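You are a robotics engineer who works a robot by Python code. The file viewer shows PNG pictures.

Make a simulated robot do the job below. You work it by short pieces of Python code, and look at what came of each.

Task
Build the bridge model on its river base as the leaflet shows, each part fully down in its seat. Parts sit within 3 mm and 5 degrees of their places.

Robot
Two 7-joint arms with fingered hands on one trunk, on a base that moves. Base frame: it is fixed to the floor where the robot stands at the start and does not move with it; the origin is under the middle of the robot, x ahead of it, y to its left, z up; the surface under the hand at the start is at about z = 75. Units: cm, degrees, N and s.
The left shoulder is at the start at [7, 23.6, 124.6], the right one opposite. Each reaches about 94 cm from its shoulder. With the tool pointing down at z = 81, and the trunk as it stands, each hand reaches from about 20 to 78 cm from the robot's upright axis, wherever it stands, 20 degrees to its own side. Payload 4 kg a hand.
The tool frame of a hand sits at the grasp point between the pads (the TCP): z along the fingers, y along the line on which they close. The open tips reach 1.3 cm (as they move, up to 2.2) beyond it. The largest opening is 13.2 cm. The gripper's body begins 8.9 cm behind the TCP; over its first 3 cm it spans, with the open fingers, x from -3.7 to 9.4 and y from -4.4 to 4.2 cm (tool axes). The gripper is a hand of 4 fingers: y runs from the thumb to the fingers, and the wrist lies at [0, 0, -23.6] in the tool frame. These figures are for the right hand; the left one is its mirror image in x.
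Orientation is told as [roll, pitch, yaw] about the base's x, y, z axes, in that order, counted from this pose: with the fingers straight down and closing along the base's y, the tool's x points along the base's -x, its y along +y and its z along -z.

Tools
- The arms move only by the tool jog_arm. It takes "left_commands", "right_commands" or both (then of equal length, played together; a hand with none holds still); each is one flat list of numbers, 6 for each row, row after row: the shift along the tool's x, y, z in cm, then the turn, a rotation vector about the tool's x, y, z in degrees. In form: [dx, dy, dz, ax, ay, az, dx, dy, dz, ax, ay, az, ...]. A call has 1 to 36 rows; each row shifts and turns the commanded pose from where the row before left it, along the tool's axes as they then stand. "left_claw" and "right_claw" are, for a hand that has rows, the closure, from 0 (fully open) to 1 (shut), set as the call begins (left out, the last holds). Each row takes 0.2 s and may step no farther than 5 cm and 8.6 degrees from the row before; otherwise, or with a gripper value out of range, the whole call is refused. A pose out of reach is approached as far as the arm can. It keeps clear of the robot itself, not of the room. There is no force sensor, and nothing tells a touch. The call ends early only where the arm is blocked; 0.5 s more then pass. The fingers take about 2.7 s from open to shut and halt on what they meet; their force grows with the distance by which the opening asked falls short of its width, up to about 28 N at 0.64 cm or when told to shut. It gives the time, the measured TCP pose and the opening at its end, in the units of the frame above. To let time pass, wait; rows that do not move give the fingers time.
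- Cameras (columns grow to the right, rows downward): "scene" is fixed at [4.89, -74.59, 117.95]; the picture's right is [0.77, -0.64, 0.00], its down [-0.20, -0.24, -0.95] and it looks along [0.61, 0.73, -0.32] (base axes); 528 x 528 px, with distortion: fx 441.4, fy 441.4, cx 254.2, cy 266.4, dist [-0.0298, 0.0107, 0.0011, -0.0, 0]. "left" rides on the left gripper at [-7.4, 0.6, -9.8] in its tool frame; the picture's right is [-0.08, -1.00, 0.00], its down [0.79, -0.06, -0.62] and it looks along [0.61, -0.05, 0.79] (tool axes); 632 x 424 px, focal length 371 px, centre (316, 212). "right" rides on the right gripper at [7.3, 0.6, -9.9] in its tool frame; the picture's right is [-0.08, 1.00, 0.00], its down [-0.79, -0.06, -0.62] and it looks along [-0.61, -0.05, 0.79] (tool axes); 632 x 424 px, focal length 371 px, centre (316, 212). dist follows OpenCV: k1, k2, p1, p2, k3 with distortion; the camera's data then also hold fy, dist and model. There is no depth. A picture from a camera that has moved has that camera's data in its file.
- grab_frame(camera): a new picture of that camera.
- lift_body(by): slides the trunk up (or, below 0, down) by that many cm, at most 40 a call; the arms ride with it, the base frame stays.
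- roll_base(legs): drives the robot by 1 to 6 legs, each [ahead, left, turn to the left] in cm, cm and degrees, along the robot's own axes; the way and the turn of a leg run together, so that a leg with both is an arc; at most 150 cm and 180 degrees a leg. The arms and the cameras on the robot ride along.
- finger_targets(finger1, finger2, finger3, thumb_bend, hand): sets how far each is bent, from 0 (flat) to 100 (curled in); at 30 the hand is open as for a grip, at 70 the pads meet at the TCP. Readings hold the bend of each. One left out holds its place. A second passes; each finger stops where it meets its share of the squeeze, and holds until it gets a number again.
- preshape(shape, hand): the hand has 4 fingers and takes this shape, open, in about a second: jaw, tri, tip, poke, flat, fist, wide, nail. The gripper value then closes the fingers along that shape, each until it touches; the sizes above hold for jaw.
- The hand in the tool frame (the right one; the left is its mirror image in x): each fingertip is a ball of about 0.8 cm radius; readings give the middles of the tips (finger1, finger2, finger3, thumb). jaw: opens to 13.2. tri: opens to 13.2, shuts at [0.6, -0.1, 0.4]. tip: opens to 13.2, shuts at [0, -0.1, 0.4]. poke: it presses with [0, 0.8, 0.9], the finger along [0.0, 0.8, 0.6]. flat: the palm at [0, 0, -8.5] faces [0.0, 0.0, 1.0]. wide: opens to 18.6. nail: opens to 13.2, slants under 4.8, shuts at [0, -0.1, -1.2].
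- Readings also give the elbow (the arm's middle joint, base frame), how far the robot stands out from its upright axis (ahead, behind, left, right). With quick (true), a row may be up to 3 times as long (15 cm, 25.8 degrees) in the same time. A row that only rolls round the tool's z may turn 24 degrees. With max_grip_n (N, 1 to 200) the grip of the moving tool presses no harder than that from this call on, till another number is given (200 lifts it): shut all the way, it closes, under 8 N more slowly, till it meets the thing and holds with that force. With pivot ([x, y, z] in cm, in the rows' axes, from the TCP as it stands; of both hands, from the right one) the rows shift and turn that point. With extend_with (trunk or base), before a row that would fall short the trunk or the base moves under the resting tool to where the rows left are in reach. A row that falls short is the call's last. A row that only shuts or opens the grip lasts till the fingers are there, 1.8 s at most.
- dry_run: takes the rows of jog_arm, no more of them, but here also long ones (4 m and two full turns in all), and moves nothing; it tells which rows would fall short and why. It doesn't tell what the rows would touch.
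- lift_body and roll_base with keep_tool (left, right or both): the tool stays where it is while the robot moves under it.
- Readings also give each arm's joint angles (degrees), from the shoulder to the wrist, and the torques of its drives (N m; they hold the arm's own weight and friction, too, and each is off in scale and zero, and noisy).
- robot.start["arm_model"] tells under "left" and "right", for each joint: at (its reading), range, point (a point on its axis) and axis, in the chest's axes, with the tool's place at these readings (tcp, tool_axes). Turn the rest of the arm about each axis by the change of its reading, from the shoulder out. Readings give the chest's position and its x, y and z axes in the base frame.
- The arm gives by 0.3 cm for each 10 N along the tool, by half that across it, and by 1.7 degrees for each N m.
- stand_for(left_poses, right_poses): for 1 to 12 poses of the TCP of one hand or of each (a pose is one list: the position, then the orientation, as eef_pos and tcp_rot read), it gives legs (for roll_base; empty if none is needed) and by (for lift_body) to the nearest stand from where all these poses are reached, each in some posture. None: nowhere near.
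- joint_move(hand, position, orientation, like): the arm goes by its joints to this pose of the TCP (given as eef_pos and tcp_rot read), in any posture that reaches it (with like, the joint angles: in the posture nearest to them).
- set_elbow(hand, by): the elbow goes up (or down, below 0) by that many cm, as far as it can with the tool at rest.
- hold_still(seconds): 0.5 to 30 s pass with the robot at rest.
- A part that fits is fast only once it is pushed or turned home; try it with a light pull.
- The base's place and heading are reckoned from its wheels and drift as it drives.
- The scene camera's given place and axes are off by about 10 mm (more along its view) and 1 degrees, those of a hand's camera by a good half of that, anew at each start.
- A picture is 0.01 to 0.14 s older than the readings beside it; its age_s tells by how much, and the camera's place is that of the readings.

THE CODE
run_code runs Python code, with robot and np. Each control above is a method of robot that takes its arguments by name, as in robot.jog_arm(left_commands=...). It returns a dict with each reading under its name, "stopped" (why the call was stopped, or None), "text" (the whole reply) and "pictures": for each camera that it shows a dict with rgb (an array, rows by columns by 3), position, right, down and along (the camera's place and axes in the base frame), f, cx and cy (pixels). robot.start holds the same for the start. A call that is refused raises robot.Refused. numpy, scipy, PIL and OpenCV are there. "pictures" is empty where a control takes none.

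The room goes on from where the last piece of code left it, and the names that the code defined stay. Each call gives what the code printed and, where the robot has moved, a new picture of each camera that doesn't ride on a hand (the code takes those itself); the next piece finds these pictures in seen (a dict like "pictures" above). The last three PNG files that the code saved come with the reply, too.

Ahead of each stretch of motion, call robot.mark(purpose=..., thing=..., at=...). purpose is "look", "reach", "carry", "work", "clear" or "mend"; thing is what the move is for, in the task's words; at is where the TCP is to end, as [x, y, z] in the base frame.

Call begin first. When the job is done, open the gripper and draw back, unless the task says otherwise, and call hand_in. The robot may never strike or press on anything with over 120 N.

Request:
begin()

```text
The code runs in /workdir/runs/start0.
clock: 0.0
left_eef_pos: [53.47, 16.75, 103.79]
left_tcp_rot: [0.1, 0.1, -0.1]
left_width: 13.19
left_shape: jaw
left_bend: [30.0, 30.0, 30.0, 30.0]
left_fingertips: [[-2.28, 7.41, 0.48], [-0.06, 7.35, 0.52], [2.31, 7.32, 0.47], [0.08, -7.56, 0.37]]
left_joint angles: [114.8, 32.0, -106.3, 99.8, -83.7, 20.0, -114.0]
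left_joint torques: [27.2, -0.56, 6.99, -3.53, -0.11, -0.19, -0.09]
left_elbow: [35.56, 39.02, 136.83]
right_eef_pos: [43.45, -28.5, 104.86]
right_tcp_rot: [0.1, -0.1, -0.2]
right_width: 13.21
right_shape: jaw
right_bend: [30.0, 30.0, 30.0, 30.0]
right_fingertips: [[2.3, 7.46, 0.45], [-0.02, 7.39, 0.45], [-2.38, 7.37, 0.48], [-0.05, -7.52, 0.4]]
right_joint angles: [-26.6, 139.0, 28.9, 126.2, -56.3, 28.5, 69.1]
right_joint torques: [12.47, 6.15, 6.18, -3.88, -0.04, 0.05, 0.06]
right_elbow: [21.69, -45.05, 147.68]
trunk travel left (down, up): [-72.5, 21.5]
robot x, y, heading: [-0.04, 0.01, 0.0]
stands out: [63.5, 28.8, 46.9, 53.4]
chest position: [0.41, -0.06, 124.56]
chest axes: [[1.0, 0.0, -0.0034], [0.0, 1.0, 0.0004], [0.0034, -0.0004, 1.0]]
at 0 s; pictures: scene
```

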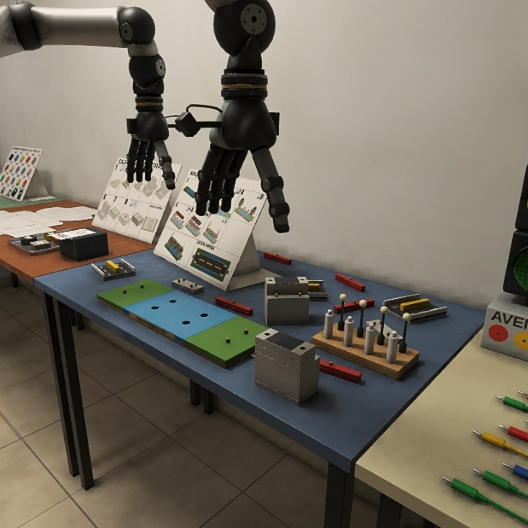

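```python
from PIL import Image
import cv2, json
print(robot.start.keys())
def save(p,name,scale=1):
    im=Image.fromarray(p['rgb'])
    if scale!=1: im=im.resize((int(im.width*scale),int(im.height*scale)),Image.LANCZOS)
    im.save(name)
P={}
for c in ['left','right','scene']:
    r=robot.grab_frame(camera=c)
    p=r['pictures'][c]; P[c]=p
    print({k:v for k,v in p.items() if k!='rgb'})
    save(p,c+'0.png',2)
print(r['text'])
print(robot.start['arm_model'])
```

```text
dict_keys(['stopped', 'text', 'clock', 'left_eef_pos', 'left_tcp_rot', 'left_width', 'left_shape', 'left_bend', 'left_fingertips', 'left_joint angles', 'left_joint torques', 'left_elbow', 'right_eef_pos', 'right_tcp_rot', 'right_width', 'right_shape', 'right_bend', 'right_fingertips', 'right_joint angles', 'right_joint torques', 'right_elbow', 'trunk travel left (down, up)', 'robot x, y, heading', 'stands out', 'chest position', 'chest axes', 'pictures', 'arm_model'])
{'position': array([ 60.81,  17.25, 113.71]), 'right': array([ 7.870e-02, -9.969e-01,  9.000e-04]), 'down': array([-0.7844, -0.0613,  0.6172]), 'along': array([-0.6152, -0.0492, -0.7868]), 'f': 370.7, 'cx': 316.0, 'cy': 212.0, 'age_s': 0.023}
{'position': array([ 36.24, -27.93, 114.68]), 'right': array([0.0785, 0.9969, 0.0013]), 'down': array([ 0.7853, -0.0627,  0.616 ]), 'along': array([ 0.6141, -0.0472, -0.7878]), 'f': 370.7, 'cx': 316.0, 'cy': 212.0, 'age_s': 0.038}
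{'position': array([  4.89, -74.59, 117.95]), 'right': array([ 0.765, -0.644,  0.   ]), 'down': array([-0.2037, -0.2419, -0.9487]), 'along': array([ 0.611 ,  0.7257, -0.3163]), 'f': 441.4, 'cx': 254.2, 'cy': 266.4, 'fy': 441.4, 'dist': array([-0.0298,  0.0107,  0.0011, -0.    ,  0.    ]), 'model': 'radial', 'age_s': 0.09}
taken
{'left': {'at': [114.84, 32.0, -106.35, 99.85, -83.72, 20.0, -114.04], 'range': [[-66.0, 170.0], [-23.0, 147.0], [-147.0, 147.0], [2.0, 144.0], [-84.0, 84.0], [-115.0, 115.0], [-172.0, 172.0]], 'point': [[6.58, 16.27, 0.04], [6.58, 23.6, 0.04], [14.58, 29.12, 3.78], [35.09, 39.46, 12.38], [50.1, 15.65, 10.66], [52.59, 16.75, 3.29], [52.62, 16.75, -2.2]], 'axis': [[0.0, -1.0, 0.0004], [-0.4232, 0.0003, 0.906], [-0.7684, -0.53, -0.3587], [0.271, 0.2384, -0.9326], [-0.8562, -0.383, -0.3467], [-0.4076, 0.9132, -0.0024], [-0.0056, 0.0001, 1.0]], 'slides': [False, False, False, False, False, False, False], 'tcp': [52.72, 16.74, -20.34], 'tool_axes': [[-1.0, -0.0002, -0.0056], [-0.0002, 1.0, -0.0001], [0.0056, -0.0001, -1.0]]}, 'right': {'at': [-26.64, 138.96, 28.89, 126.23, -56.29, 28.49, 69.08], 'range': [[-66.0, 170.0], [-23.0, 147.0], [-147.0, 147.0], [2.0, 144.0], [-84.0, 84.0], [-115.0, 115.0], [-172.0, 172.0]], 'point': [[6.58, -16.18, 0.06], [6.58, -23.5, 0.06], [10.08, -30.34, 7.1], [21.15, -45.16, 23.19], [39.06, -27.04, 11.12], [42.6, -28.38, 4.25], [42.63, -28.39, -1.25]], 'axis': [[0.0, -1.0, 0.0004], [-0.8954, 0.0002, 0.4453], [0.3359, -0.6563, 0.6756], [-0.1766, 0.6607, 0.7296], [0.8178, -0.3141, 0.4823], [0.3577, 0.9339, 0.0017], [0.0062, -0.0006, -1.0]], 'slides': [False, False, False, False, False, False, False], 'tcp': [42.75, -28.4, -19.39], 'tool_axes': [[-1.0, 0.0007, -0.0062], [0.0007, 1.0, -0.0006], [0.0062, -0.0006, -1.0]]}}
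at 0 s; pictures: left0.png, right0.png, scene0.png
```

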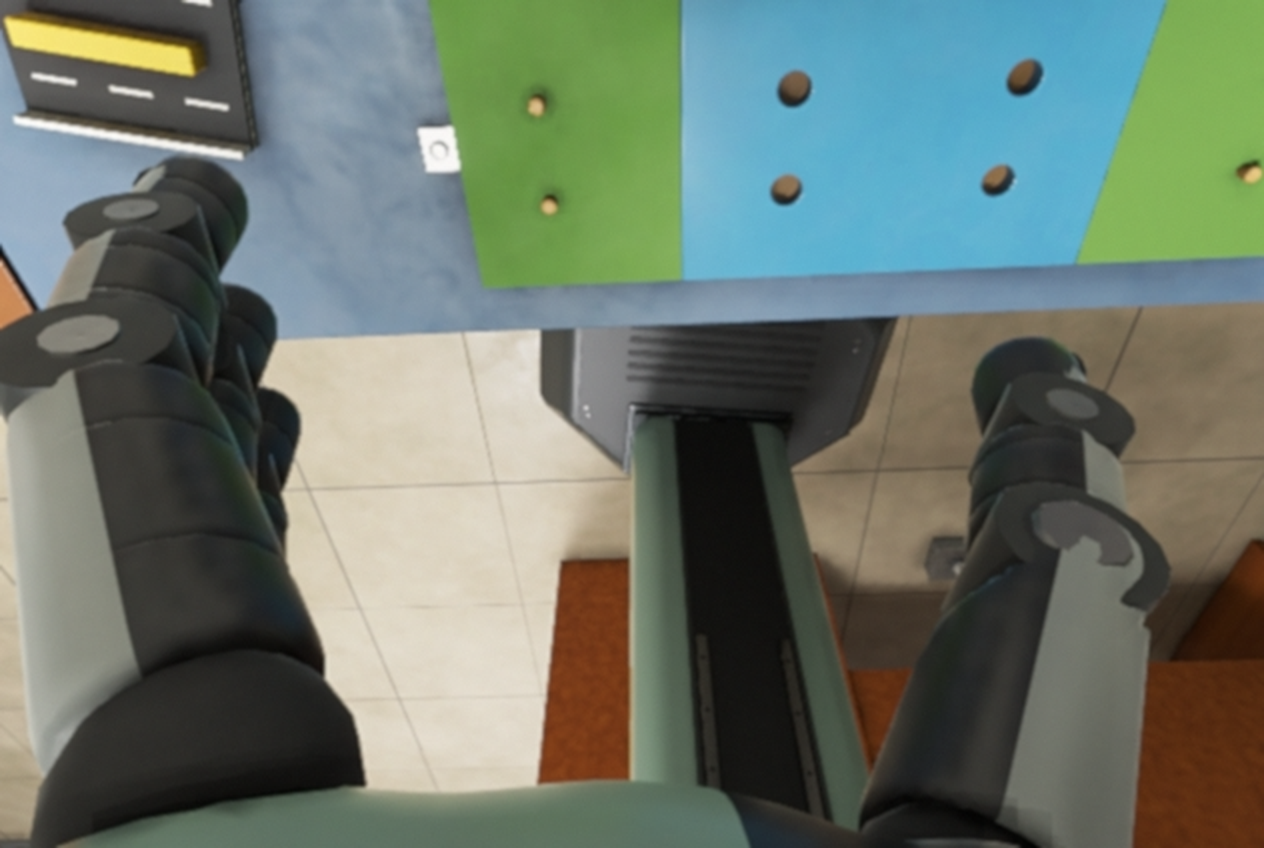

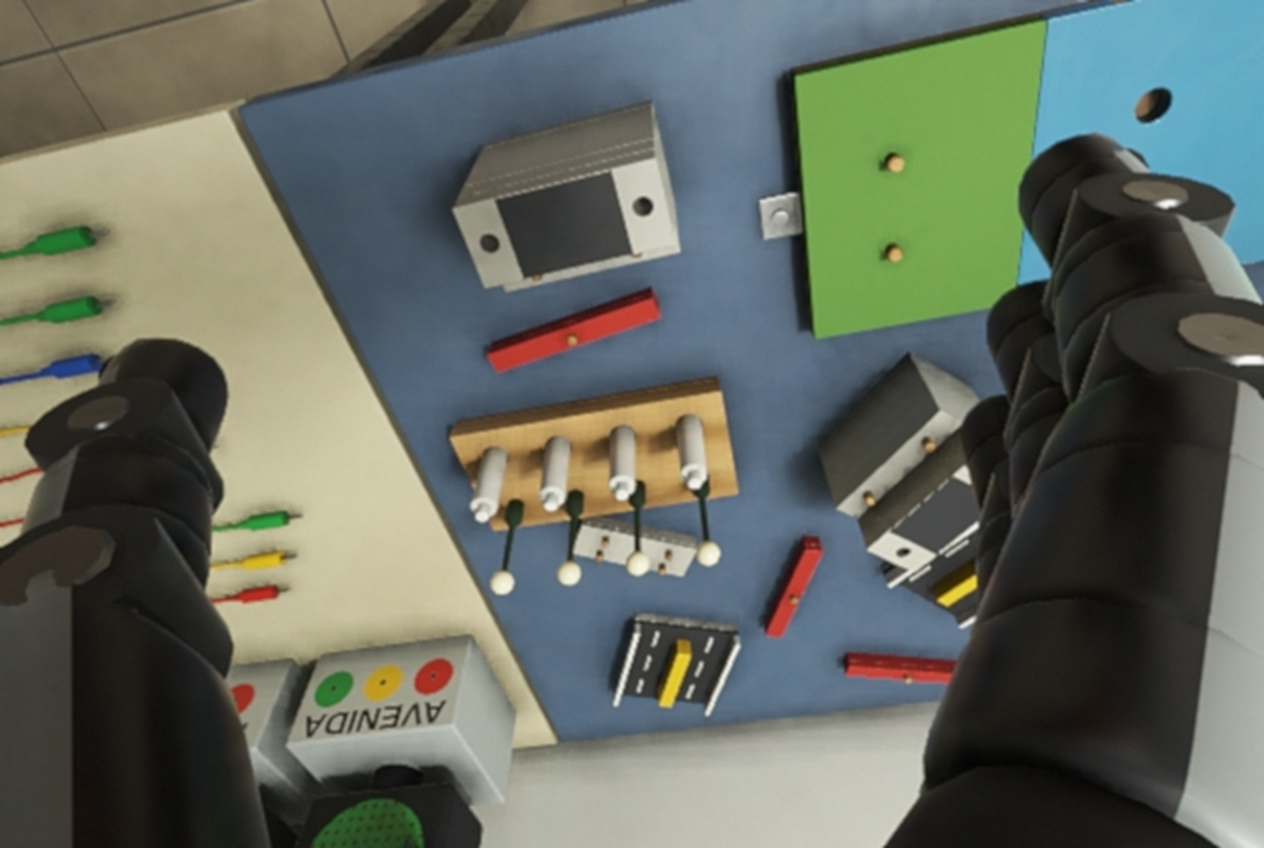

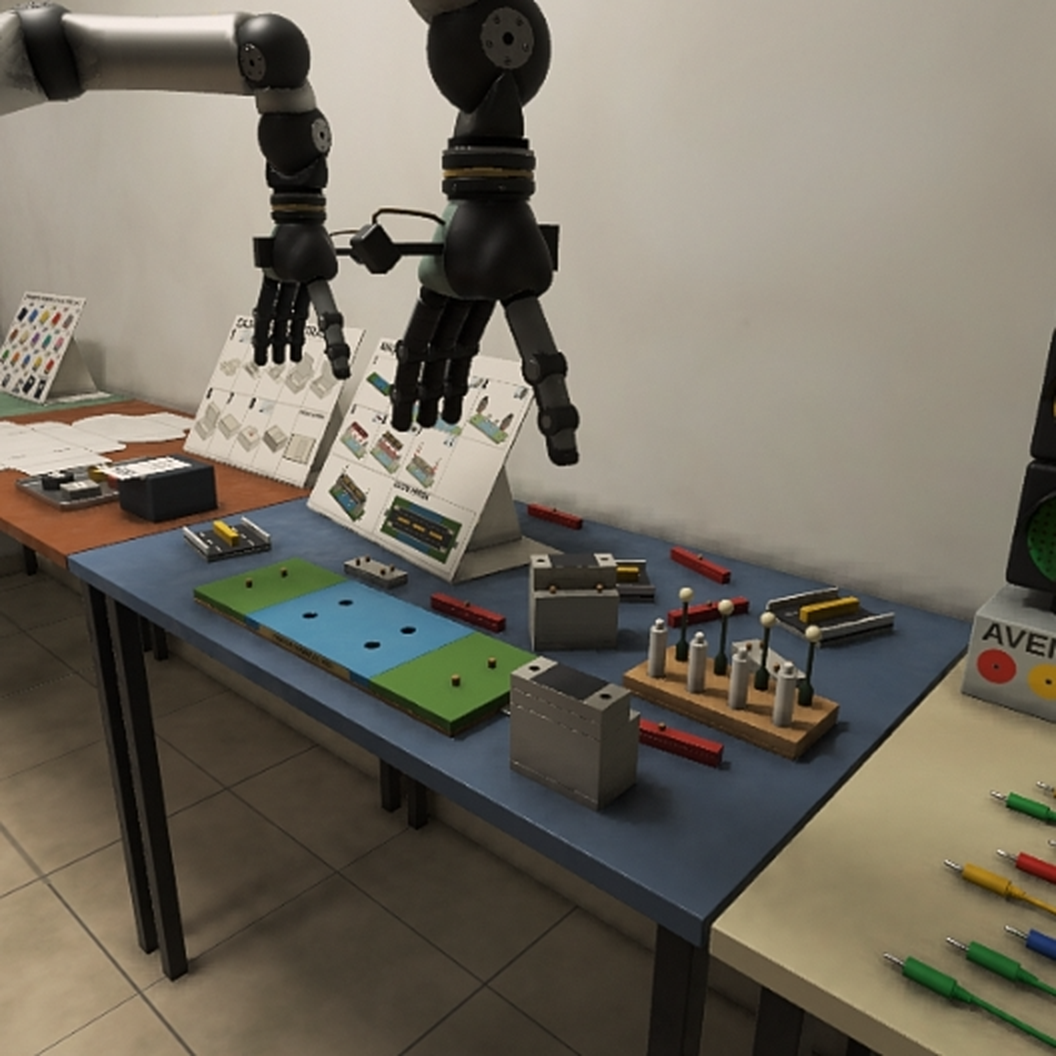

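```python
from scipy.spatial.transform import Rotation as Rot
def crop(p,box,name,scale=4):
    im=Image.fromarray(p['rgb'] if isinstance(p,dict) else p).crop(box)
    im=im.resize((int(im.width*scale),int(im.height*scale)),Image.BICUBIC); im.save(name)
def ray(p,u,v):
    f=p['f']; fy=p.get('fy',f)
    x=(u-p['cx'])/f; y=(v-p['cy'])/fy
    if 'dist' in p:
        K=np.array([[f,0,p['cx']],[0,fy,p['cy']],[0,0,1.]])
        x,y=cv2.undistortPoints(np.array([[[u,v]]],float),K,np.array(p['dist'],float))[0,0]
    d=x*np.array(p['right'])+y*np.array(p['down'])+np.array(p['along'])
    return np.array(p['position'],float),d/np.linalg.norm(d)
def onz(p,u,v,z):
    o,d=ray(p,u,v); return o+d*(z-o[2])/d[2]
def proj(p,X):
    X=np.array(X,float)-p['position']
    x=X@p['right']; y=X@p['down']; z=X@p['along']
    x=x/z;y=y/z
    if 'dist' in p:
        k1,k2,p1,p2,k3=p['dist']; r2=x*x+y*y
        k=1+k1*r2+k2*r2*r2+k3*r2**3
        x,y=x*k+2*p1*x*y+p2*(r2+2*x*x), y*k+p1*(r2+2*y*y)+2*p2*x*y
    return np.stack([p['cx']+p['f']*x,p['cy']+p.get('fy',p['f'])*y],-1)
def tri(obs):
    A=np.zeros((3,3));b=np.zeros(3)
    for p,u,v in obs:
        o,d=ray(p,u,v); M=np.eye(3)-np.outer(d,d); A+=M;b+=M@o
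    X=np.linalg.solve(A,b)
    return X,[np.round(proj(p,X)-[u,v],1) for p,u,v in obs]
np.set_printoptions(precision=2,suppress=True,linewidth=160)
# average several scene frames
def avg(cam,n=6):
    ps=[robot.grab_frame(camera=cam)['pictures'][cam] for i in range(n)]
    p=dict(ps[-1]); p['rgb']=np.mean([q['rgb'].astype(float) for q in ps],0).round().astype(np.uint8); return p
S0=avg('scene');R0=avg('right');L0=avg('left')
crop(S0,(145,160,285,300),'a.png',8)
crop(S0,(240,240,460,420),'b.png',6)
crop(R0,(210,30,510,370),'c.png',4)
print(robot.grab_frame(camera='scene')['text'])
```

```text
taken
at 0 s; pictures: a.png, b.png, c.png
```

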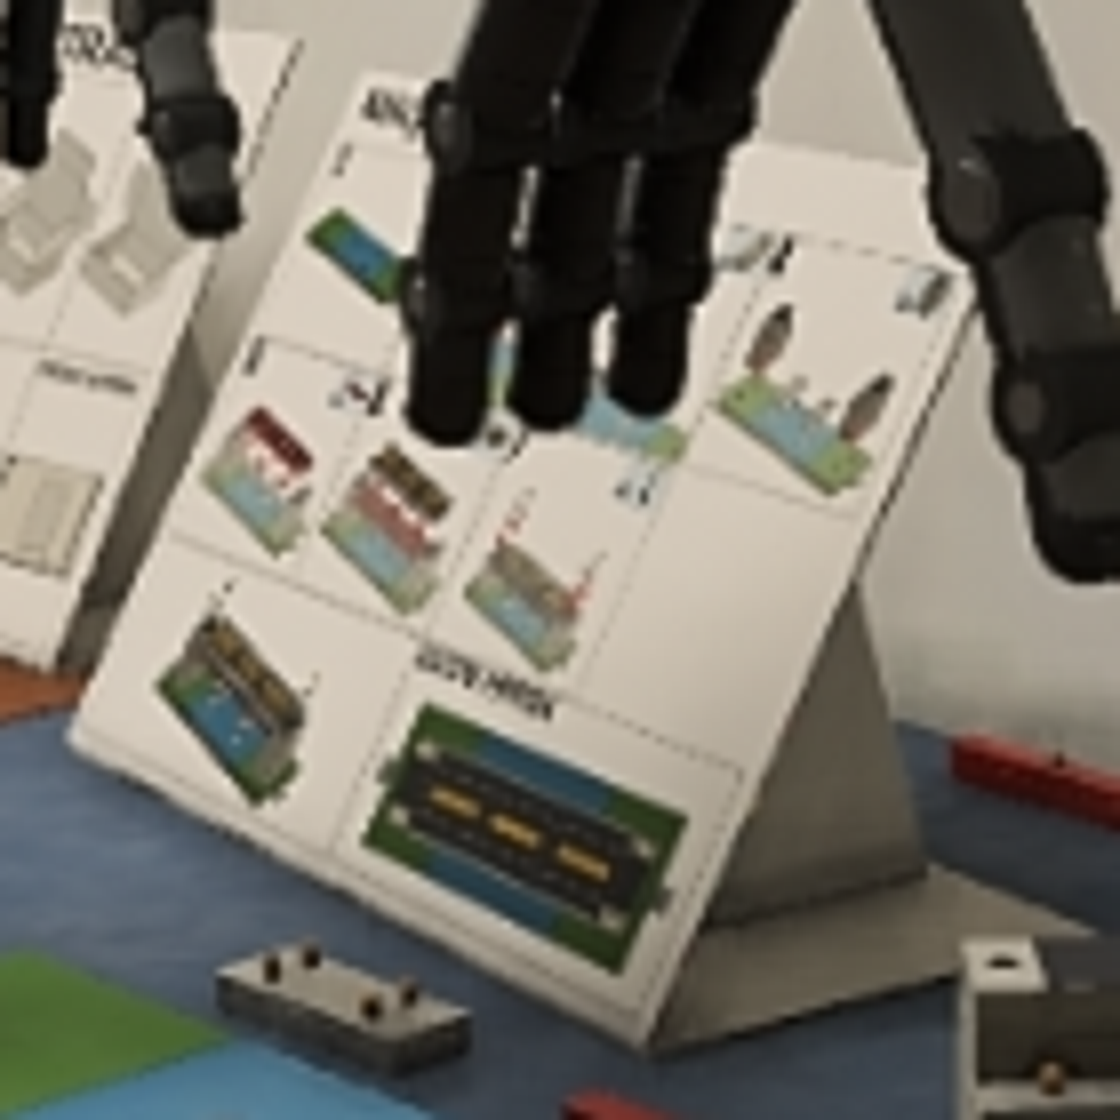

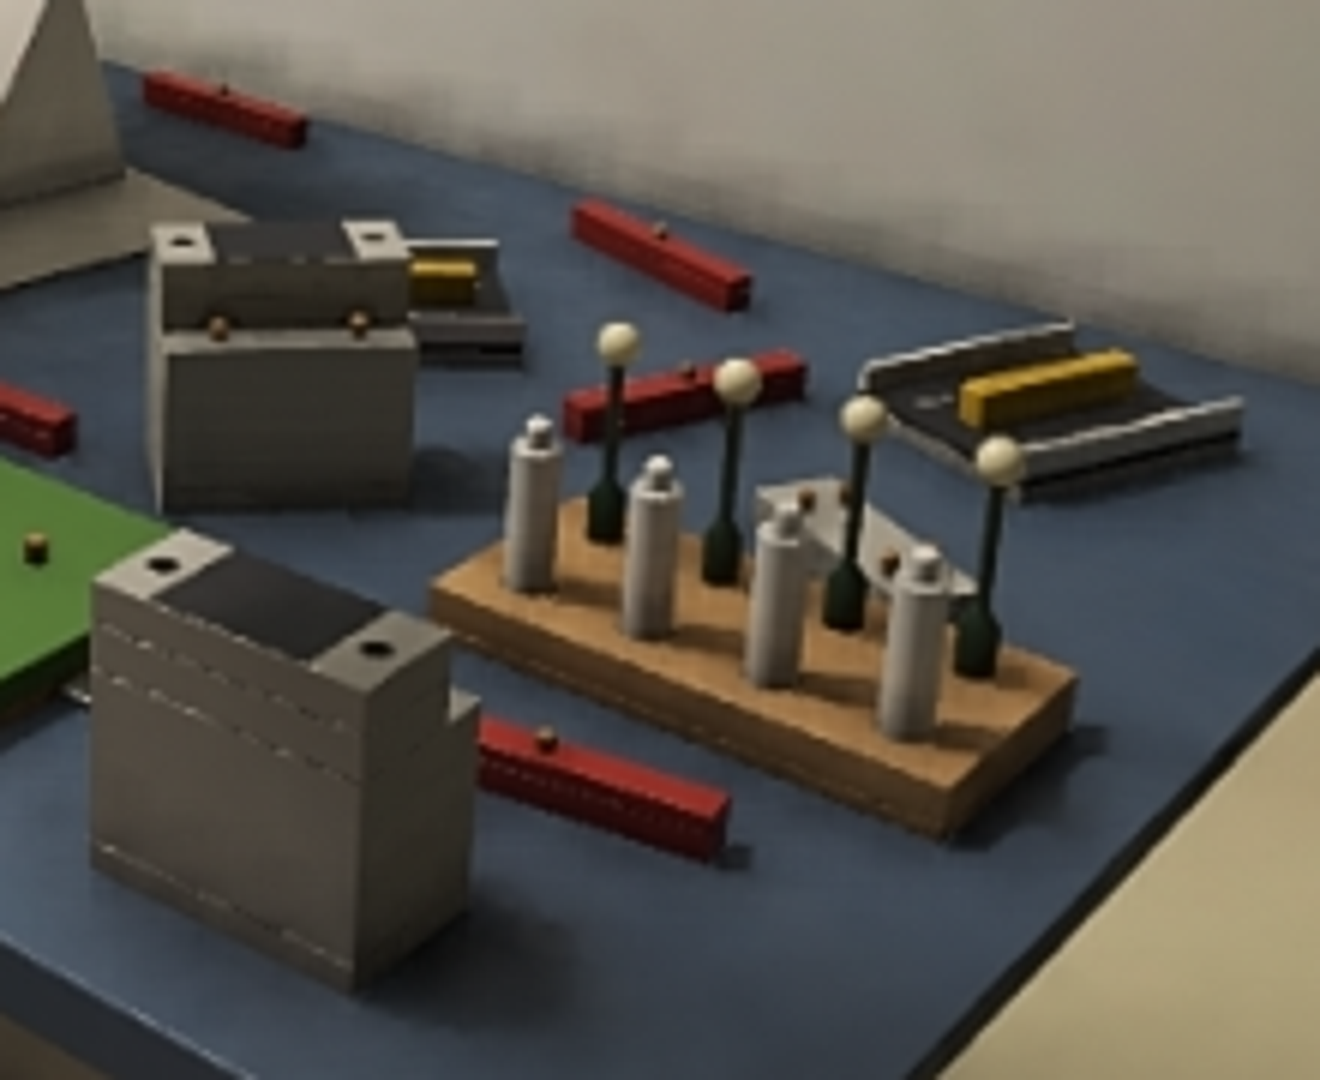

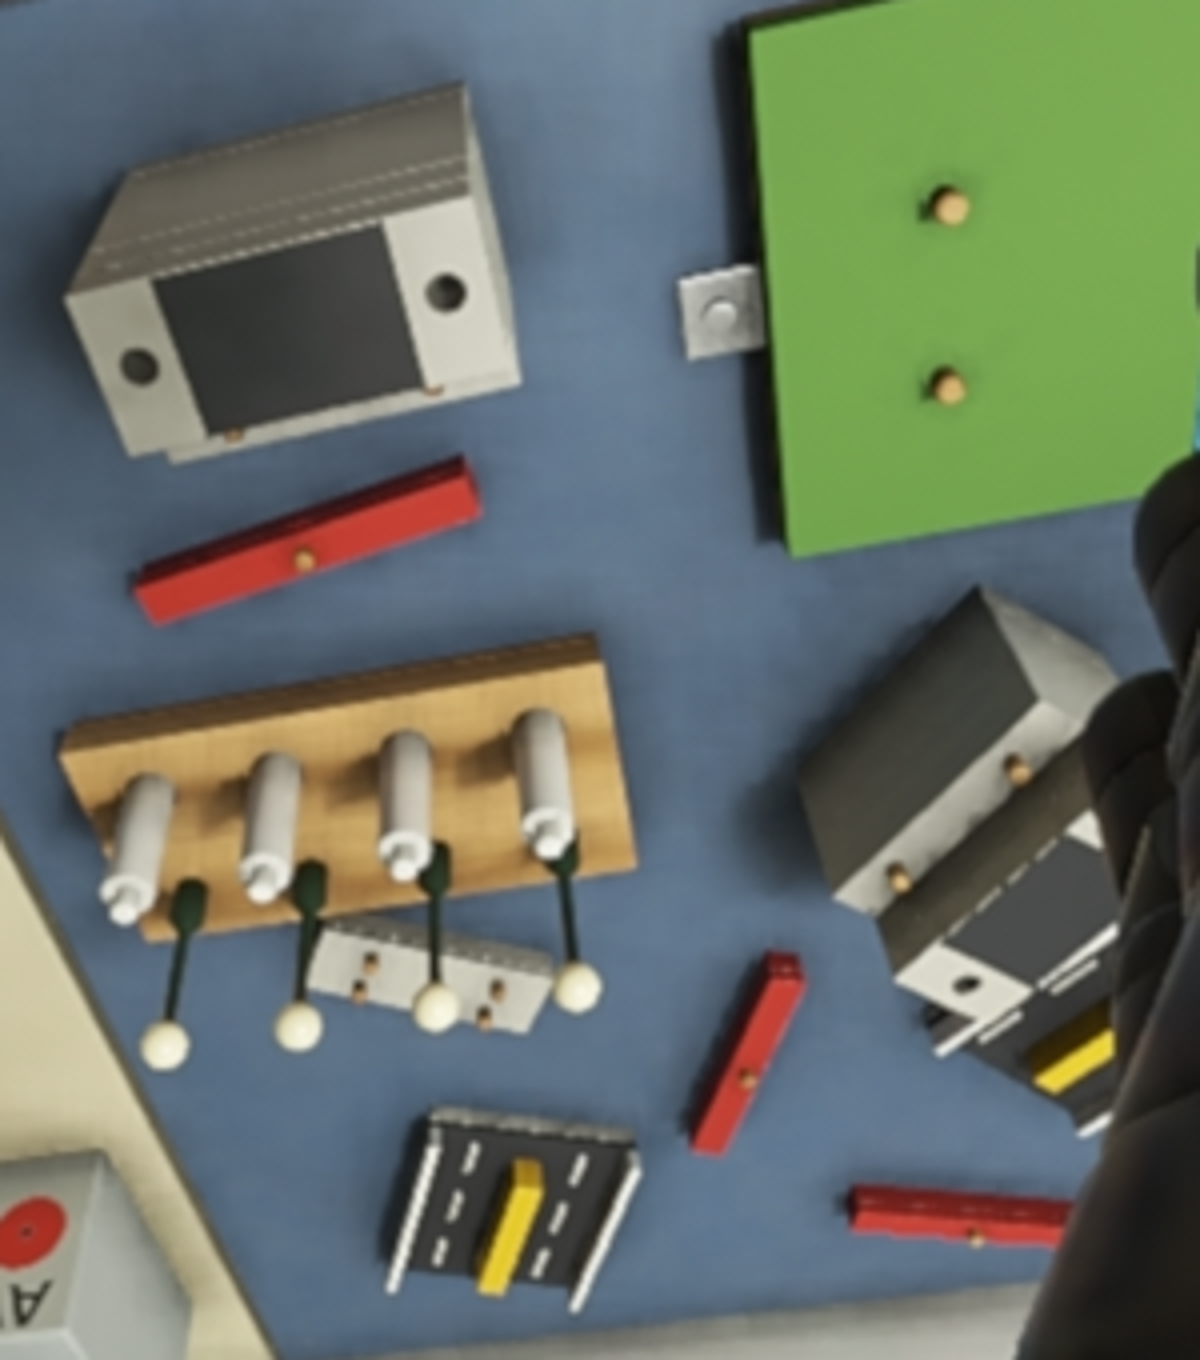

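```python
def sb(x,y): return (S0,240+(x+.5)/6-.5,240+(y+.5)/6-.5)
def sa(x,y): return (S0,145+(x+.5)/8-.5,160+(y+.5)/8-.5)
def s2(x,y): return (S0,(x+.5)/2-.5,(y+.5)/2-.5)
def rc(x,y): return (R0,210+(x+.5)/4-.5,30+(y+.5)/4-.5)
def r2(x,y): return (R0,(x+.5)/2-.5,(y+.5)/2-.5)
def l2(x,y): return (L0,(x+.5)/2-.5,(y+.5)/2-.5)
for n,o in dict(
 abA_h1=[sb(161,565),rc(446,292)], abA_h2=[sb(376,649),rc(139,367)],
 lamp1=[sb(618,343),rc(577,988)],lamp2=[sb(737,381),rc(436,1008)],lamp3=[sb(863,419),rc(298,1027)],lamp4=[sb(1000,461),rc(165,1046)],
 col1=[sb(538,422),rc(548,845)],col2=[sb(659,463),rc(403,866)],col3=[sb(789,508),rc(262,889)],col4=[sb(926,555),rc(124,910)],
 pegR_near=[s2(456,678),rc(951,207)],pegR_far=[s2(492,660),rc(949,388)],
 pegR_nearL=[s2(456,678),l2(1250,172)],
 pegL_near=[s2(248,581),l2(549,205)],pegL_far=[s2(284,571),l2(537,105)],
 hL_near=[s2(310,615),l2(786,188)],hL_far=[s2(346,602),l2(794,88)],
 hR_near=[s2(372,645),l2(997,179)],hR_far=[s2(408,630),l2(1024,77)],
 hR_nearR=[s2(372,645),r2(1153,105)],
 g1=[sb(546,736),rc(305,561)], g2=[sb(688,370),rc(748,1080)], g3=[sb(659,230),rc(976,1240)],
 abB_p1=[sb(218,326),rc(1019,772)],abB_p2=[sb(359,322),rc(899,880)],abB_h=[sb(374,237),rc(966,984)],
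 ).items():
    print(n,*tri(o))
for n,o in dict(leafL=sa(70,748),leafR=sa(645,1050),leafback=sa(1095,932),tabcornerR=s2(706,922),tabcornerL=s2(68,556),tabfar=s2(975,618),
  g4=s2(555,522),g5=s2(467,620),cap=s2(376,578),deckL=s2(226,548),deckR=s2(830,622),deck3=s2(630,590)).items():
    print(n,onz(*o,75))
print(onz(*r2(240,105),75),onz(*r2(557,742),75))
```

```text
abA_h1 [ 47.12 -28.13  86.01] [array([ 2.9, -1.1]), array([ 2.7, -5.8])]
abA_h2 [ 48.37 -34.61  85.82] [array([ 2.4, -1.2]), array([ 1.9, -4.5])]
lamp1 [ 67.9  -26.03  86.08] [array([ 0.7, -0.6]), array([ 0.5, -1.5])]
lamp2 [ 68.65 -30.09  85.9 ] [array([ 0.7, -0.6]), array([ 0.5, -1.4])]
lamp3 [ 69.28 -34.18  85.82] [array([ 0.6, -0.5]), array([ 0.4, -1.2])]
lamp4 [ 70.05 -38.29  85.64] [array([ 0.4, -0.4]), array([ 0.3, -0.9])]
col1 [ 63.51 -26.63  84.83] [array([ 0.9, -0.6]), array([ 0.7, -1.7])]
col2 [ 64.23 -30.67  84.63] [array([ 0.6, -0.5]), array([ 0.5, -1.2])]
col3 [ 65.02 -34.74  84.41] [array([ 0.5, -0.5]), array([ 0.4, -1.1])]
col4 [ 65.69 -38.85  84.26] [array([ 0.5, -0.4]), array([ 0.4, -0.9])]
pegR_near [ 48.39 -16.27  79.85] [array([ 3.1, -0.5]), array([ 3.9, -5.8])]
pegR_far [ 52.91 -15.82  80.09] [array([ 2.6, -0.7]), array([ 3. , -4.7])]
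pegR_nearL [ 50.36 -13.28  77.98] [array([ 2. , -0.5]), array([-4.5,  3. ])]
pegL_near [45.47 20.79 78.49] [array([4.8, 1.4]), array([-6.1, 10.2])]
pegL_far [50.32 21.3  78.58] [array([4.1, 0.9]), array([-5.8,  9.9])]
hL_near [47.23  9.04 77.74] [array([4.1, 0.4]), array([-5.9,  7.8])]
hL_far [52.03  9.62 77.92] [array([3.3, 0.1]), array([-5.6,  7.3])]
hR_near [48.66 -1.35 77.55] [array([ 3.3, -0.2]), array([-5.7,  5.6])]
hR_far [53.44 -0.75 77.7 ] [array([ 2.6, -0.4]), array([-5.4,  5.2])]
hR_nearR [46.78 -4.63 79.27] [array([3.7, 0.1]), array([ 7.3, -7.4])]
g1 [ 57.41 -32.78  79.07] [array([ 1.7, -1. ]), array([ 1.2, -2.9])]
g2 [ 80.75 -19.42  79.5 ] [array([ 0.6, -0.5]), array([ 0.4, -1.1])]
g3 [91.21 -9.72 79.91] [array([ 0.4, -0.4]), array([ 0.2, -0.9])]
abB_p1 [ 61.93 -14.16  84.6 ] [array([ 1.6, -0.8]), array([ 1.6, -3.2])]
abB_p2 [ 65.78 -16.87  84.56] [array([ 1.1, -0.7]), array([ 0.9, -2.2])]
abB_h [ 67.9  -15.35  86.68] [array([ 0.8, -0.6]), array([ 0.7, -1.8])]
leafL [70.92 56.93 75.  ]
leafR [68.88 13.3  75.  ]
leafback [88.19 12.14 75.  ]
tabcornerR [ 45.3  -46.93  75.  ]
tabcornerL [32.77 56.98 75.  ]
tabfar [110.06 -36.69  75.  ]
g4 [97.18 23.58 75.  ]
g5 [63.07  2.24 75.  ]
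cap [62.12 20.95 75.  ]
deckL [51.68 45.54 75.  ]
deckR [ 95.6  -25.97  75.  ]
deck3 [84.92 -3.8  75.  ]
[ 45.05 -48.56  75.  ] [107.59 -41.22  75.  ]
at 0 s; pictures: none, as the robot has not moved
```

```python
import time
AM=robot.start['arm_model']
R_DOWN=np.diag([-1.,1,-1])
def rpy2R(rpy): return Rot.from_euler('xyz',rpy,degrees=True).as_matrix()@R_DOWN
def R2rpy(R): return Rot.from_matrix(R@R_DOWN.T).as_euler('xyz',degrees=True)
ST=dict(robot.start)
def fk_chest(h,q):
    m=AM[h]; R=np.eye(3); t=np.zeros(3); pts=[];axs=[]
    for i in range(7):
        a=np.array(m['axis'][i]);a=a/np.linalg.norm(a); p=np.array(m['point'][i])
        pts.append(R@p+t); axs.append(R@a)
        Ri=Rot.from_rotvec(a*np.radians(q[i]-m['at'][i])).as_matrix()
        t=t+R@(p-Ri@p); R=R@Ri
    return R@np.array(m['tcp'])+t, R@np.array(m['tool_axes']).T, np.array(pts),np.array(axs)
for h in ['left','right']:
    p,R,pts,axs=fk_chest(h,ST[h+'_joint angles'])
    C=np.array(ST['chest axes']).T
    print(h,C@p+ST['chest position'],R2rpy(C@R)); print(pts@C.T+ST['chest position'])
for poses in [[[91,-10,78,0,0,0]],[[90,-28,79,0,0,0],[91,-10,77,0,0,90],[48,-31,83,0,0,0],[46,-15,85,0,0,90]]]:
    print(robot.stand_for(right_poses=poses)['text'])
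print(robot.stand_for(left_poses=[[90,20,77,0,0,90],[46,20,85,0,0,90]])['text'])
crop(S0,(20,230,300,390),'a.png',5)
```

```text
left [ 53.08  16.66 104.05] [-0.05 -0.13  0.07]
[[  6.99  16.21 124.58]
 [  6.99  23.54 124.59]
 [ 15.01  29.06 128.3 ]
 [ 35.55  39.39 136.82]
 [ 50.57  15.59 135.06]
 [ 53.03  16.69 127.68]
 [ 53.04  16.68 122.19]]
right [ 43.13 -28.46 105.05] [-0.04 -0.21 -0.06]
[[  6.99 -16.24 124.59]
 [  6.99 -23.56 124.59]
 [ 10.51 -30.4  131.62]
 [ 21.63 -45.21 147.68]
 [ 39.51 -27.09 135.57]
 [ 43.04 -28.43 128.69]
 [ 43.05 -28.44 123.19]]
legs: [[30.0, 7.5, 0.0]]
by: -10.0
legs: [[37.5, -7.5, 0.0], [0.0, 0.0, 15.0]]
by: 10.0
legs: [[37.5, 7.5, 0.0]]
by: 10.0
at 0 s; pictures: scene, a.png
```

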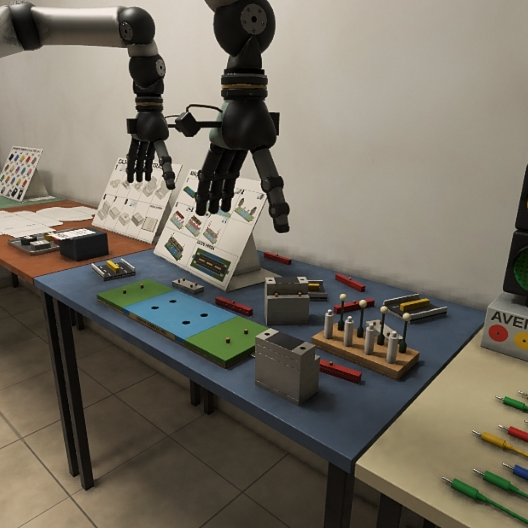

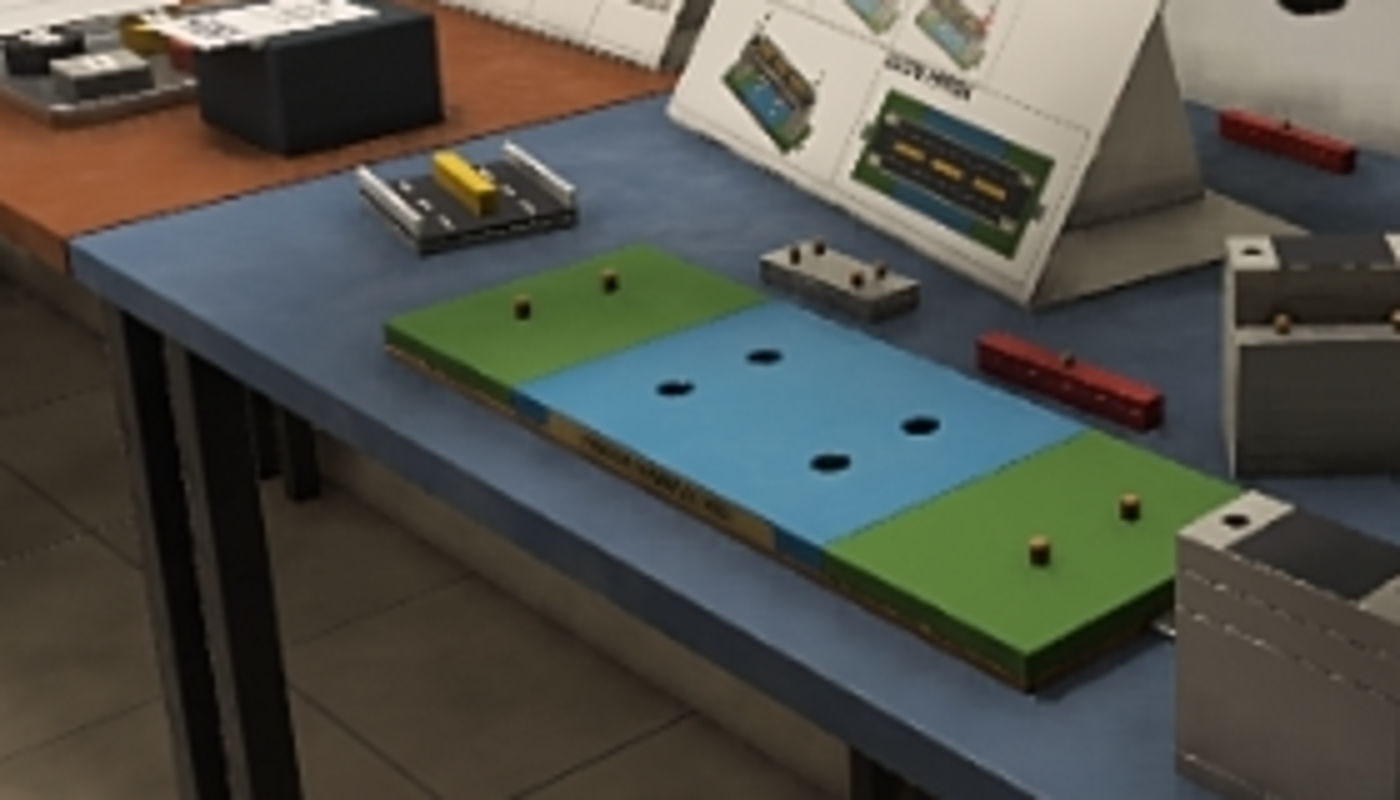

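```python
from scipy.optimize import least_squares
OBS=dict(
 abA_h1=[sb(161,565),rc(446,292)], abA_h2=[sb(376,649),rc(139,367)],
 lamp1=[sb(618,343),rc(577,988)],lamp2=[sb(737,381),rc(436,1008)],lamp3=[sb(863,419),rc(298,1027)],lamp4=[sb(1000,461),rc(165,1046)],
 col1=[sb(538,422),rc(548,845)],col2=[sb(659,463),rc(403,866)],col3=[sb(789,508),rc(262,889)],col4=[sb(926,555),rc(124,910)],
 pegR_near=[s2(456,678),rc(951,207),l2(1250,172)],pegR_far=[s2(492,660),rc(949,388)],
 pegL_near=[s2(248,581),l2(549,205)],pegL_far=[s2(284,571),l2(537,105)],
 hL_near=[s2(310,615),l2(786,188)],hL_far=[s2(346,602),l2(794,88)],
 hR_near=[s2(372,645),l2(997,179),r2(1153,105)],hR_far=[s2(408,630),l2(1024,77)],
 g1=[sb(546,736),rc(305,561)], g2=[sb(688,370),rc(748,1080)], g3=[sb(659,230),rc(976,1240)],
 abB_p1=[sb(218,326),rc(1019,772)],abB_p2=[sb(359,322),rc(899,880)],abB_h=[sb(374,237),rc(966,984)],
 tabR=[s2(706,922),r2(243,105)], baseNL=[s2(194,591),l2(484,287)], baseNR=[s2(452,717),r2(794,72)],
 rivNR=[s2(372,681),l2(1078,263),r2(1046,19)],rivNL=[s2(246,616),l2(683,279)])
def adj(p,x):
    q=dict(p); R=Rot.from_rotvec(np.radians(x[3:6])).as_matrix()
    q['position']=p['position']+x[:3]
    for k in ['right','down','along']: q[k]=R@p[k]
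    return q
names=list(OBS); X0=np.array([tri(OBS[n])[0] for n in names])
cams=[S0,R0,L0]
def res(x):
    cs=[adj(c,x[6*i:6*i+6]) for i,c in enumerate(cams)]
    X=x[18:].reshape(-1,3); r=[]
    for n,Xi in zip(names,X):
        for p,u,v in OBS[n]:
            i=[c is p for c in cams].index(True)
            r+=list((proj(cs[i],Xi)-[u,v])/0.4)
    r+=list(x[:6]/[.8,.8,.8,.7,.7,.7])+list(x[6:18]/0.4)
    r.append((X[names.index('tabR')][2]-75)/0.7)
    zs=[X[names.index(n)][2] for n in ['hL_near','hL_far','hR_near','hR_far','baseNL','baseNR','rivNR','rivNL']]
    r+=list((zs-np.mean(zs))/0.05)
    for g in [['g1','g2','g3'],['lamp1','lamp2','lamp3','lamp4'],['abA_h1','abA_h2','abB_h']]:
        zs=[X[names.index(n)][2] for n in g]; r+=list((zs-np.mean(zs))/0.05)
    return np.array(r)
s=least_squares(res,np.r_[np.zeros(18),X0.ravel()])
print(s.cost,s.x[:18].reshape(3,6))
for n,Xi in zip(names,s.x[18:].reshape(-1,3)): print(n,Xi)
S0c=adj(S0,s.x[:6]); zt=s.x[18:].reshape(-1,3)[names.index('tabR')][2]
for n,o in dict(leafL=sa(70,748),leafR=sa(645,1050),leafback=sa(1095,932),tabcornerR=s2(706,922),tabcornerL=s2(68,556),tabfar=s2(975,618),
  g4=s2(555,522),g5=s2(467,620),cap=s2(376,578),deckL=s2(226,548),deckR=s2(830,622),deck3=s2(630,590)).items():
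    print(n,onz(S0c,*o[1:],zt))
```

```text
36.13279127434415 [[ 0.01 -0.72 -0.89 -0.14 -0.07 -0.57]
 [ 0.17  0.56 -0.36  0.11 -0.33 -0.11]
 [-0.17 -0.38  0.89 -0.12  0.29  0.22]]
abA_h1 [ 48.6  -27.78  83.94]
abA_h2 [ 49.76 -34.61  83.91]
lamp1 [ 71.04 -25.38  83.64]
lamp2 [ 71.58 -29.75  83.63]
lamp3 [ 72.09 -34.12  83.64]
lamp4 [ 72.67 -38.47  83.61]
col1 [ 66.17 -26.06  82.43]
col2 [ 66.77 -30.38  82.33]
col3 [ 67.47 -34.71  82.2 ]
col4 [ 68.04 -39.05  82.15]
pegR_near [ 50.04 -15.28  77.55]
pegR_far [ 54.94 -14.66  77.58]
pegL_near [45.55 19.83 77.88]
pegL_far [50.4  20.44 77.85]
hL_near [47.13  7.71 77.04]
hL_far [51.96  8.34 77.05]
hR_near [48.45 -3.07 76.96]
hR_far [53.31 -2.4  77.01]
g1 [ 59.42 -32.64  76.67]
g2 [ 84.97 -18.24  76.63]
g3 [97.09 -7.48 76.64]
abB_p1 [ 64.97 -12.52  81.87]
abB_p2 [ 69.07 -15.43  81.83]
abB_h [ 71.58 -13.66  83.93]
tabR [ 45.59 -48.12  74.06]
baseNL [40.12 23.47 77.  ]
baseNR [ 45.57 -20.4   77.08]
rivNR [44.26 -9.28 76.99]
rivNL [41.55 12.35 77.02]
leafL [71.97 54.82 74.06]
leafR [69.67 11.64 74.06]
leafback [88.97 10.34 74.06]
tabcornerR [ 45.66 -48.14  74.06]
tabcornerL [33.97 55.11 74.06]
tabfar [110.68 -38.5   74.06]
g4 [98.02 21.62 74.06]
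g5 [63.79  0.7  74.06]
cap [62.96 19.28 74.06]
deckL [52.72 43.69 74.06]
deckR [ 96.21 -27.66  74.06]
deck3 [85.61 -5.48 74.06]
at 0 s; pictures: none, as the robot has not moved
```

```python
def azl(u,v):
    o,d=ray(*l2(u,v)); return o,d
for a,b in [((632,600),(828,600)),((680,600),(780,600)),((632,780),(866,780)),((541,335),(893,320)),((541,395),(864,420))]:
    o,d1=azl(*a);o,d2=azl(*b)
    m1=d1[1]/d1[0];m2=d2[1]/d2[0]
    dx=-2*o[1]/(m1+m2); print('x',o[0]+dx,'w',o[1]+m1*dx,'z',o[2]+dx*d1[2]/d1[0],o[2]+dx*d2[2]/d2[0])
for uv in [(400,790),(700,785),(745,830)]:
    o,d=azl(*uv)
    print([o+d*(x-o[0])/d[0] for x in (5,10,15)])
# leaflet top
for uv in [(358,72),(985,195),(645,1050),(70,748)]:
    o,d=ray(S0c,*sa(*uv)[1:]); print([np.round(o+d*(x-o[0])/d[0],1) for x in (68,75,80,85)])
for b in [[[97,-7.5,77,0,0,90]],[[97,-7.5,77,0,0,90],[50,-10,83,0,0,97],[48,5,83,0,0,97]],[[93,-27,78,0,0,0],[50,-10,84,0,0,97]]]:
    print(robot.stand_for(right_poses=b)['text'])
```

```text
x -8.559720414844506 w 11.790174540524944 z 58.21811311465316 56.75933441902291
x -9.024343695975134 w 6.054909279500608 z 57.493895415851185 56.744731556524975
x -10.360146920743745 w 11.656088659146278 z 78.47177509383943 77.58709306256492
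x 9.021702524897222 w 25.18421742915844 z 29.57283467028114 18.87317165180552
x -10.149820601342626 w 26.366065000073984 z 16.72240905702357 17.993313152937063
[array([ 5.  , 29.93, 87.46]), array([10.  , 28.79, 89.81]), array([15.  , 27.66, 92.17])]
[array([ 5.  ,  7.67, 86.26]), array([10.  ,  8.53, 88.72]), array([15.  ,  9.39, 91.18])]
[array([ 5.  ,  4.6 , 89.43]), array([10.  ,  5.73, 91.61]), array([15.  ,  6.87, 93.78])]
[array([ 68. ,  23.9, 104.8]), array([ 75. ,  34.9, 103.5]), array([ 80. ,  42.8, 102.5]), array([ 85. ,  50.7, 101.5])]
[array([ 68. ,  -6.3, 104.1]), array([ 75. ,   1.4, 102.6]), array([ 80. ,   6.9, 101.6]), array([ 85. ,  12.3, 100.6])]
[array([68. ,  9.4, 75.2]), array([75. , 18.8, 70.5]), array([80. , 25.5, 67.2]), array([85. , 32.2, 63.9])]
[array([68. , 47.1, 76.6]), array([75. , 60.7, 72.1]), array([80. , 70.4, 68.9]), array([85. , 80.1, 65.7])]
legs: [[37.5, 0.0, 0.0]]
by: -10.0
legs: [[37.5, 7.5, 0.0], [0.0, 0.0, 15.0]]
by: 10.0
legs: [[30.0, -15.0, 0.0], [0.0, 0.0, 15.0]]
by: 0.0
at 0 s; pictures: scene
```

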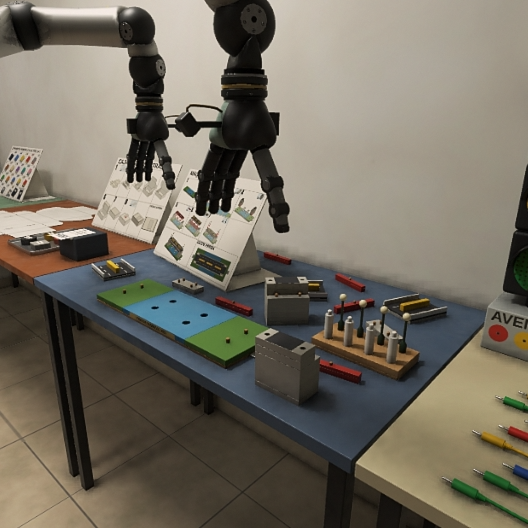

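```python
from scipy.spatial.transform import Slerp
def Ryaw(yaw,tilt=0,tdir=0):
    # tool down with yaw; then fingers lean by tilt toward azimuth tdir
    R=rpy2R([0,0,yaw]); a=np.radians(tdir)
    return Rot.from_rotvec(np.radians(tilt)*np.array([np.sin(a),-np.cos(a),0])).as_matrix()@R
def meas(h): return np.array(ST[h+'_eef_pos'],float),rpy2R(ST[h+'_tcp_rot'])
CMD={h:meas(h) for h in ['left','right']}
def upd(r):
    for k,v in r.items():
        if k!='pictures': ST[k]=v
    return r
def dense(p0,R0,wps,blend=3.0):
    P=[np.array(p0,float)]+[np.array(w[0],float) for w in wps]
    Rs=[R0]
    for w in wps: Rs.append(Rs[-1] if w[1] is None else w[1])
    n=len(P)-1; M=60
    ts=np.linspace(0,n,n*M+1)
    pos=np.array([P[min(int(t),n-1)]+(P[min(int(t),n-1)+1]-P[min(int(t),n-1)])*(t-min(int(t),n-1)) for t in ts])
    for i in range(1,n):
        b=wps[i-1][2] if len(wps[i-1])>2 else blend
        l0=np.linalg.norm(P[i]-P[i-1]);l1=np.linalg.norm(P[i+1]-P[i])
        if b<=0 or min(l0,l1)<1e-3: continue
        k0=int(min(b/l0,.5)*M);k1=int(min(b/l1,.5)*M)
        if k0<1 or k1<1: continue
        A=pos[i*M-k0].copy();B=pos[i*M+k1].copy()
        for j in range(-k0,k1+1):
            s=.5+.5*(j/k0 if j<0 else j/k1)
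            pos[i*M+j]=(1-s)**2*A+2*s*(1-s)*P[i]+s*s*B
    rots=Slerp(np.arange(n+1),Rot.from_matrix(np.array(Rs)))(ts)
    return pos,rots
def plan(h,wps,v=4.0,w=7.8,blend=3.0,N=None,start=None,ease=True):
    p0,R0=CMD[h] if start is None else start
    pos,rots=dense(p0,R0,wps,blend)
    dl=np.linalg.norm(np.diff(pos,axis=0),axis=1); da=np.degrees((rots[:-1].inv()*rots[1:]).magnitude())
    c=np.r_[0,np.cumsum(np.maximum(dl/v,da/w)+1e-9)]
    T=c[-1]
    if N is None: N=max(1,int(np.ceil(T+(1.2 if ease and T>1.2 else 0))))
    wt=np.ones(N)
    if ease and N>=3: wt[0]=.5;wt[-1]=.35
    s=np.r_[0,np.cumsum(wt)]/wt.sum()*T
    idx=np.interp(s,c,np.arange(len(c)))
    pp=np.stack([np.interp(idx,np.arange(len(c)),pos[:,k]) for k in range(3)],1)
    RR=Slerp(np.arange(len(c)),rots)(np.clip(idx,0,len(c)-1)).as_matrix()
    rows=[np.r_[RR[i].T@(pp[i+1]-pp[i]),np.degrees(Rot.from_matrix(RR[i].T@RR[i+1]).as_rotvec())] for i in range(N)]
    return np.array(rows),(pp[-1],RR[-1])
def show(h):
    p,R=meas(h); pc,Rc=CMD[h]
    print(h,'pos',p,'rot',np.array(ST[h+'_tcp_rot']),'w',ST[h+'_width'],'| err',p-pc,np.degrees(Rot.from_matrix(R@Rc.T).as_rotvec()),'q',np.array(ST[h+'_joint angles']).round(0),'elb',np.array(ST[h+'_elbow']).round(0),'t',ST['clock'])
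def dry(h,wps,**k):
    rows,_=plan(h,wps,**k); r=robot.dry_run(**{h+'_commands':rows.ravel().tolist()}); print(len(rows),r['text'])
LOG=[]
def go(h,wps,claw=None,extra={},quiet=False,**k):
    rows,end=plan(h,wps,**k)
    a={h+'_commands':rows.ravel().tolist()}
    if claw is not None: a[h+'_claw']=claw
    r=upd(robot.jog_arm(**a,**extra)); CMD[h]=end; LOG.append(r['text'])
    if r['stopped']: print('STOPPED',r['stopped'],r['text'])
    if not quiet: show(h)
    return r
VIEWS={}
def snap(h,name,n=6):
    p=avg(h,n); p['name']=name; p['cam']=h
    if h!='scene':
        p['tcp']=meas(h); p['tips']=np.array(ST[h+'_fingertips'])
    p['st']=dict(ST)
    VIEWS[name]=p; return p
for n,p,h in [('R0',R0,'right'),('L0',L0,'left'),('S0',S0,'scene')]:
    p['name']=n;p['cam']=h;VIEWS[n]=p;p['st']=dict(ST)
    if h!='scene': p['tcp']=meas(h);p['tips']=np.array(ST[h+'_fingertips'])
w1=([52,22,102],Ryaw(95));w2=([53,28,99],Ryaw(187,20,7))
dry('left',[w1,w2])
```

```text
26 every row is in reach
left fingertips at the last pose, as now bent (base frame): [[51.8, 20.3, 97.9], [53.9, 20.6, 98.7], [56.0, 20.9, 99.4], [52.0, 35.5, 98.7]]
at 0 s; pictures: scene
```

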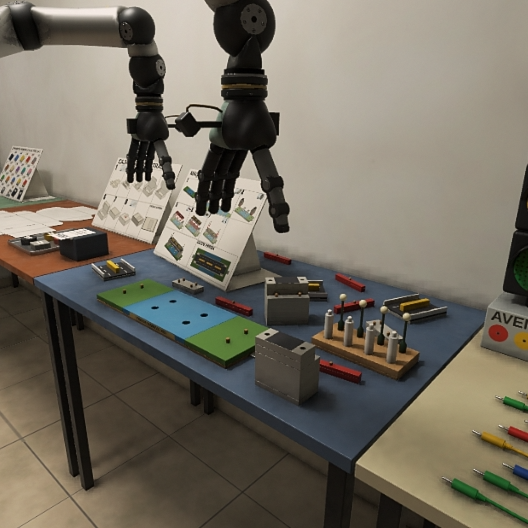

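```python
robot.mark(purpose="look",thing="leaflet",at=[53,28,99])
go('left',[w1]); L1=snap('left','L1'); save(L1,'a.png',2)
go('left',[w2]); L2=snap('left','L2',10); save(L2,'b.png',2.5)
```

```text
left pos [ 51.83  21.91 102.14] rot [ 0.2  0.  95. ] w 13.19 | err [-0.17 -0.09  0.14] [-0.02  0.2   0.  ] q [ 124.   38. -121.  107.  -74.   22.  -20.] elb [ 32.  42. 140.] t 3.7
left pos [52.8  27.92 99.12] rot [   0.3   20.2 -172.8] w 13.19 | err [-0.2  -0.08  0.12] [-0.25 -0.23  0.1 ] q [ 119.   55. -118.  123.  -72.   -8.   73.] elb [ 27.  51. 134.] t 6.9
at 7 s; pictures: scene, a.png, b.png
```

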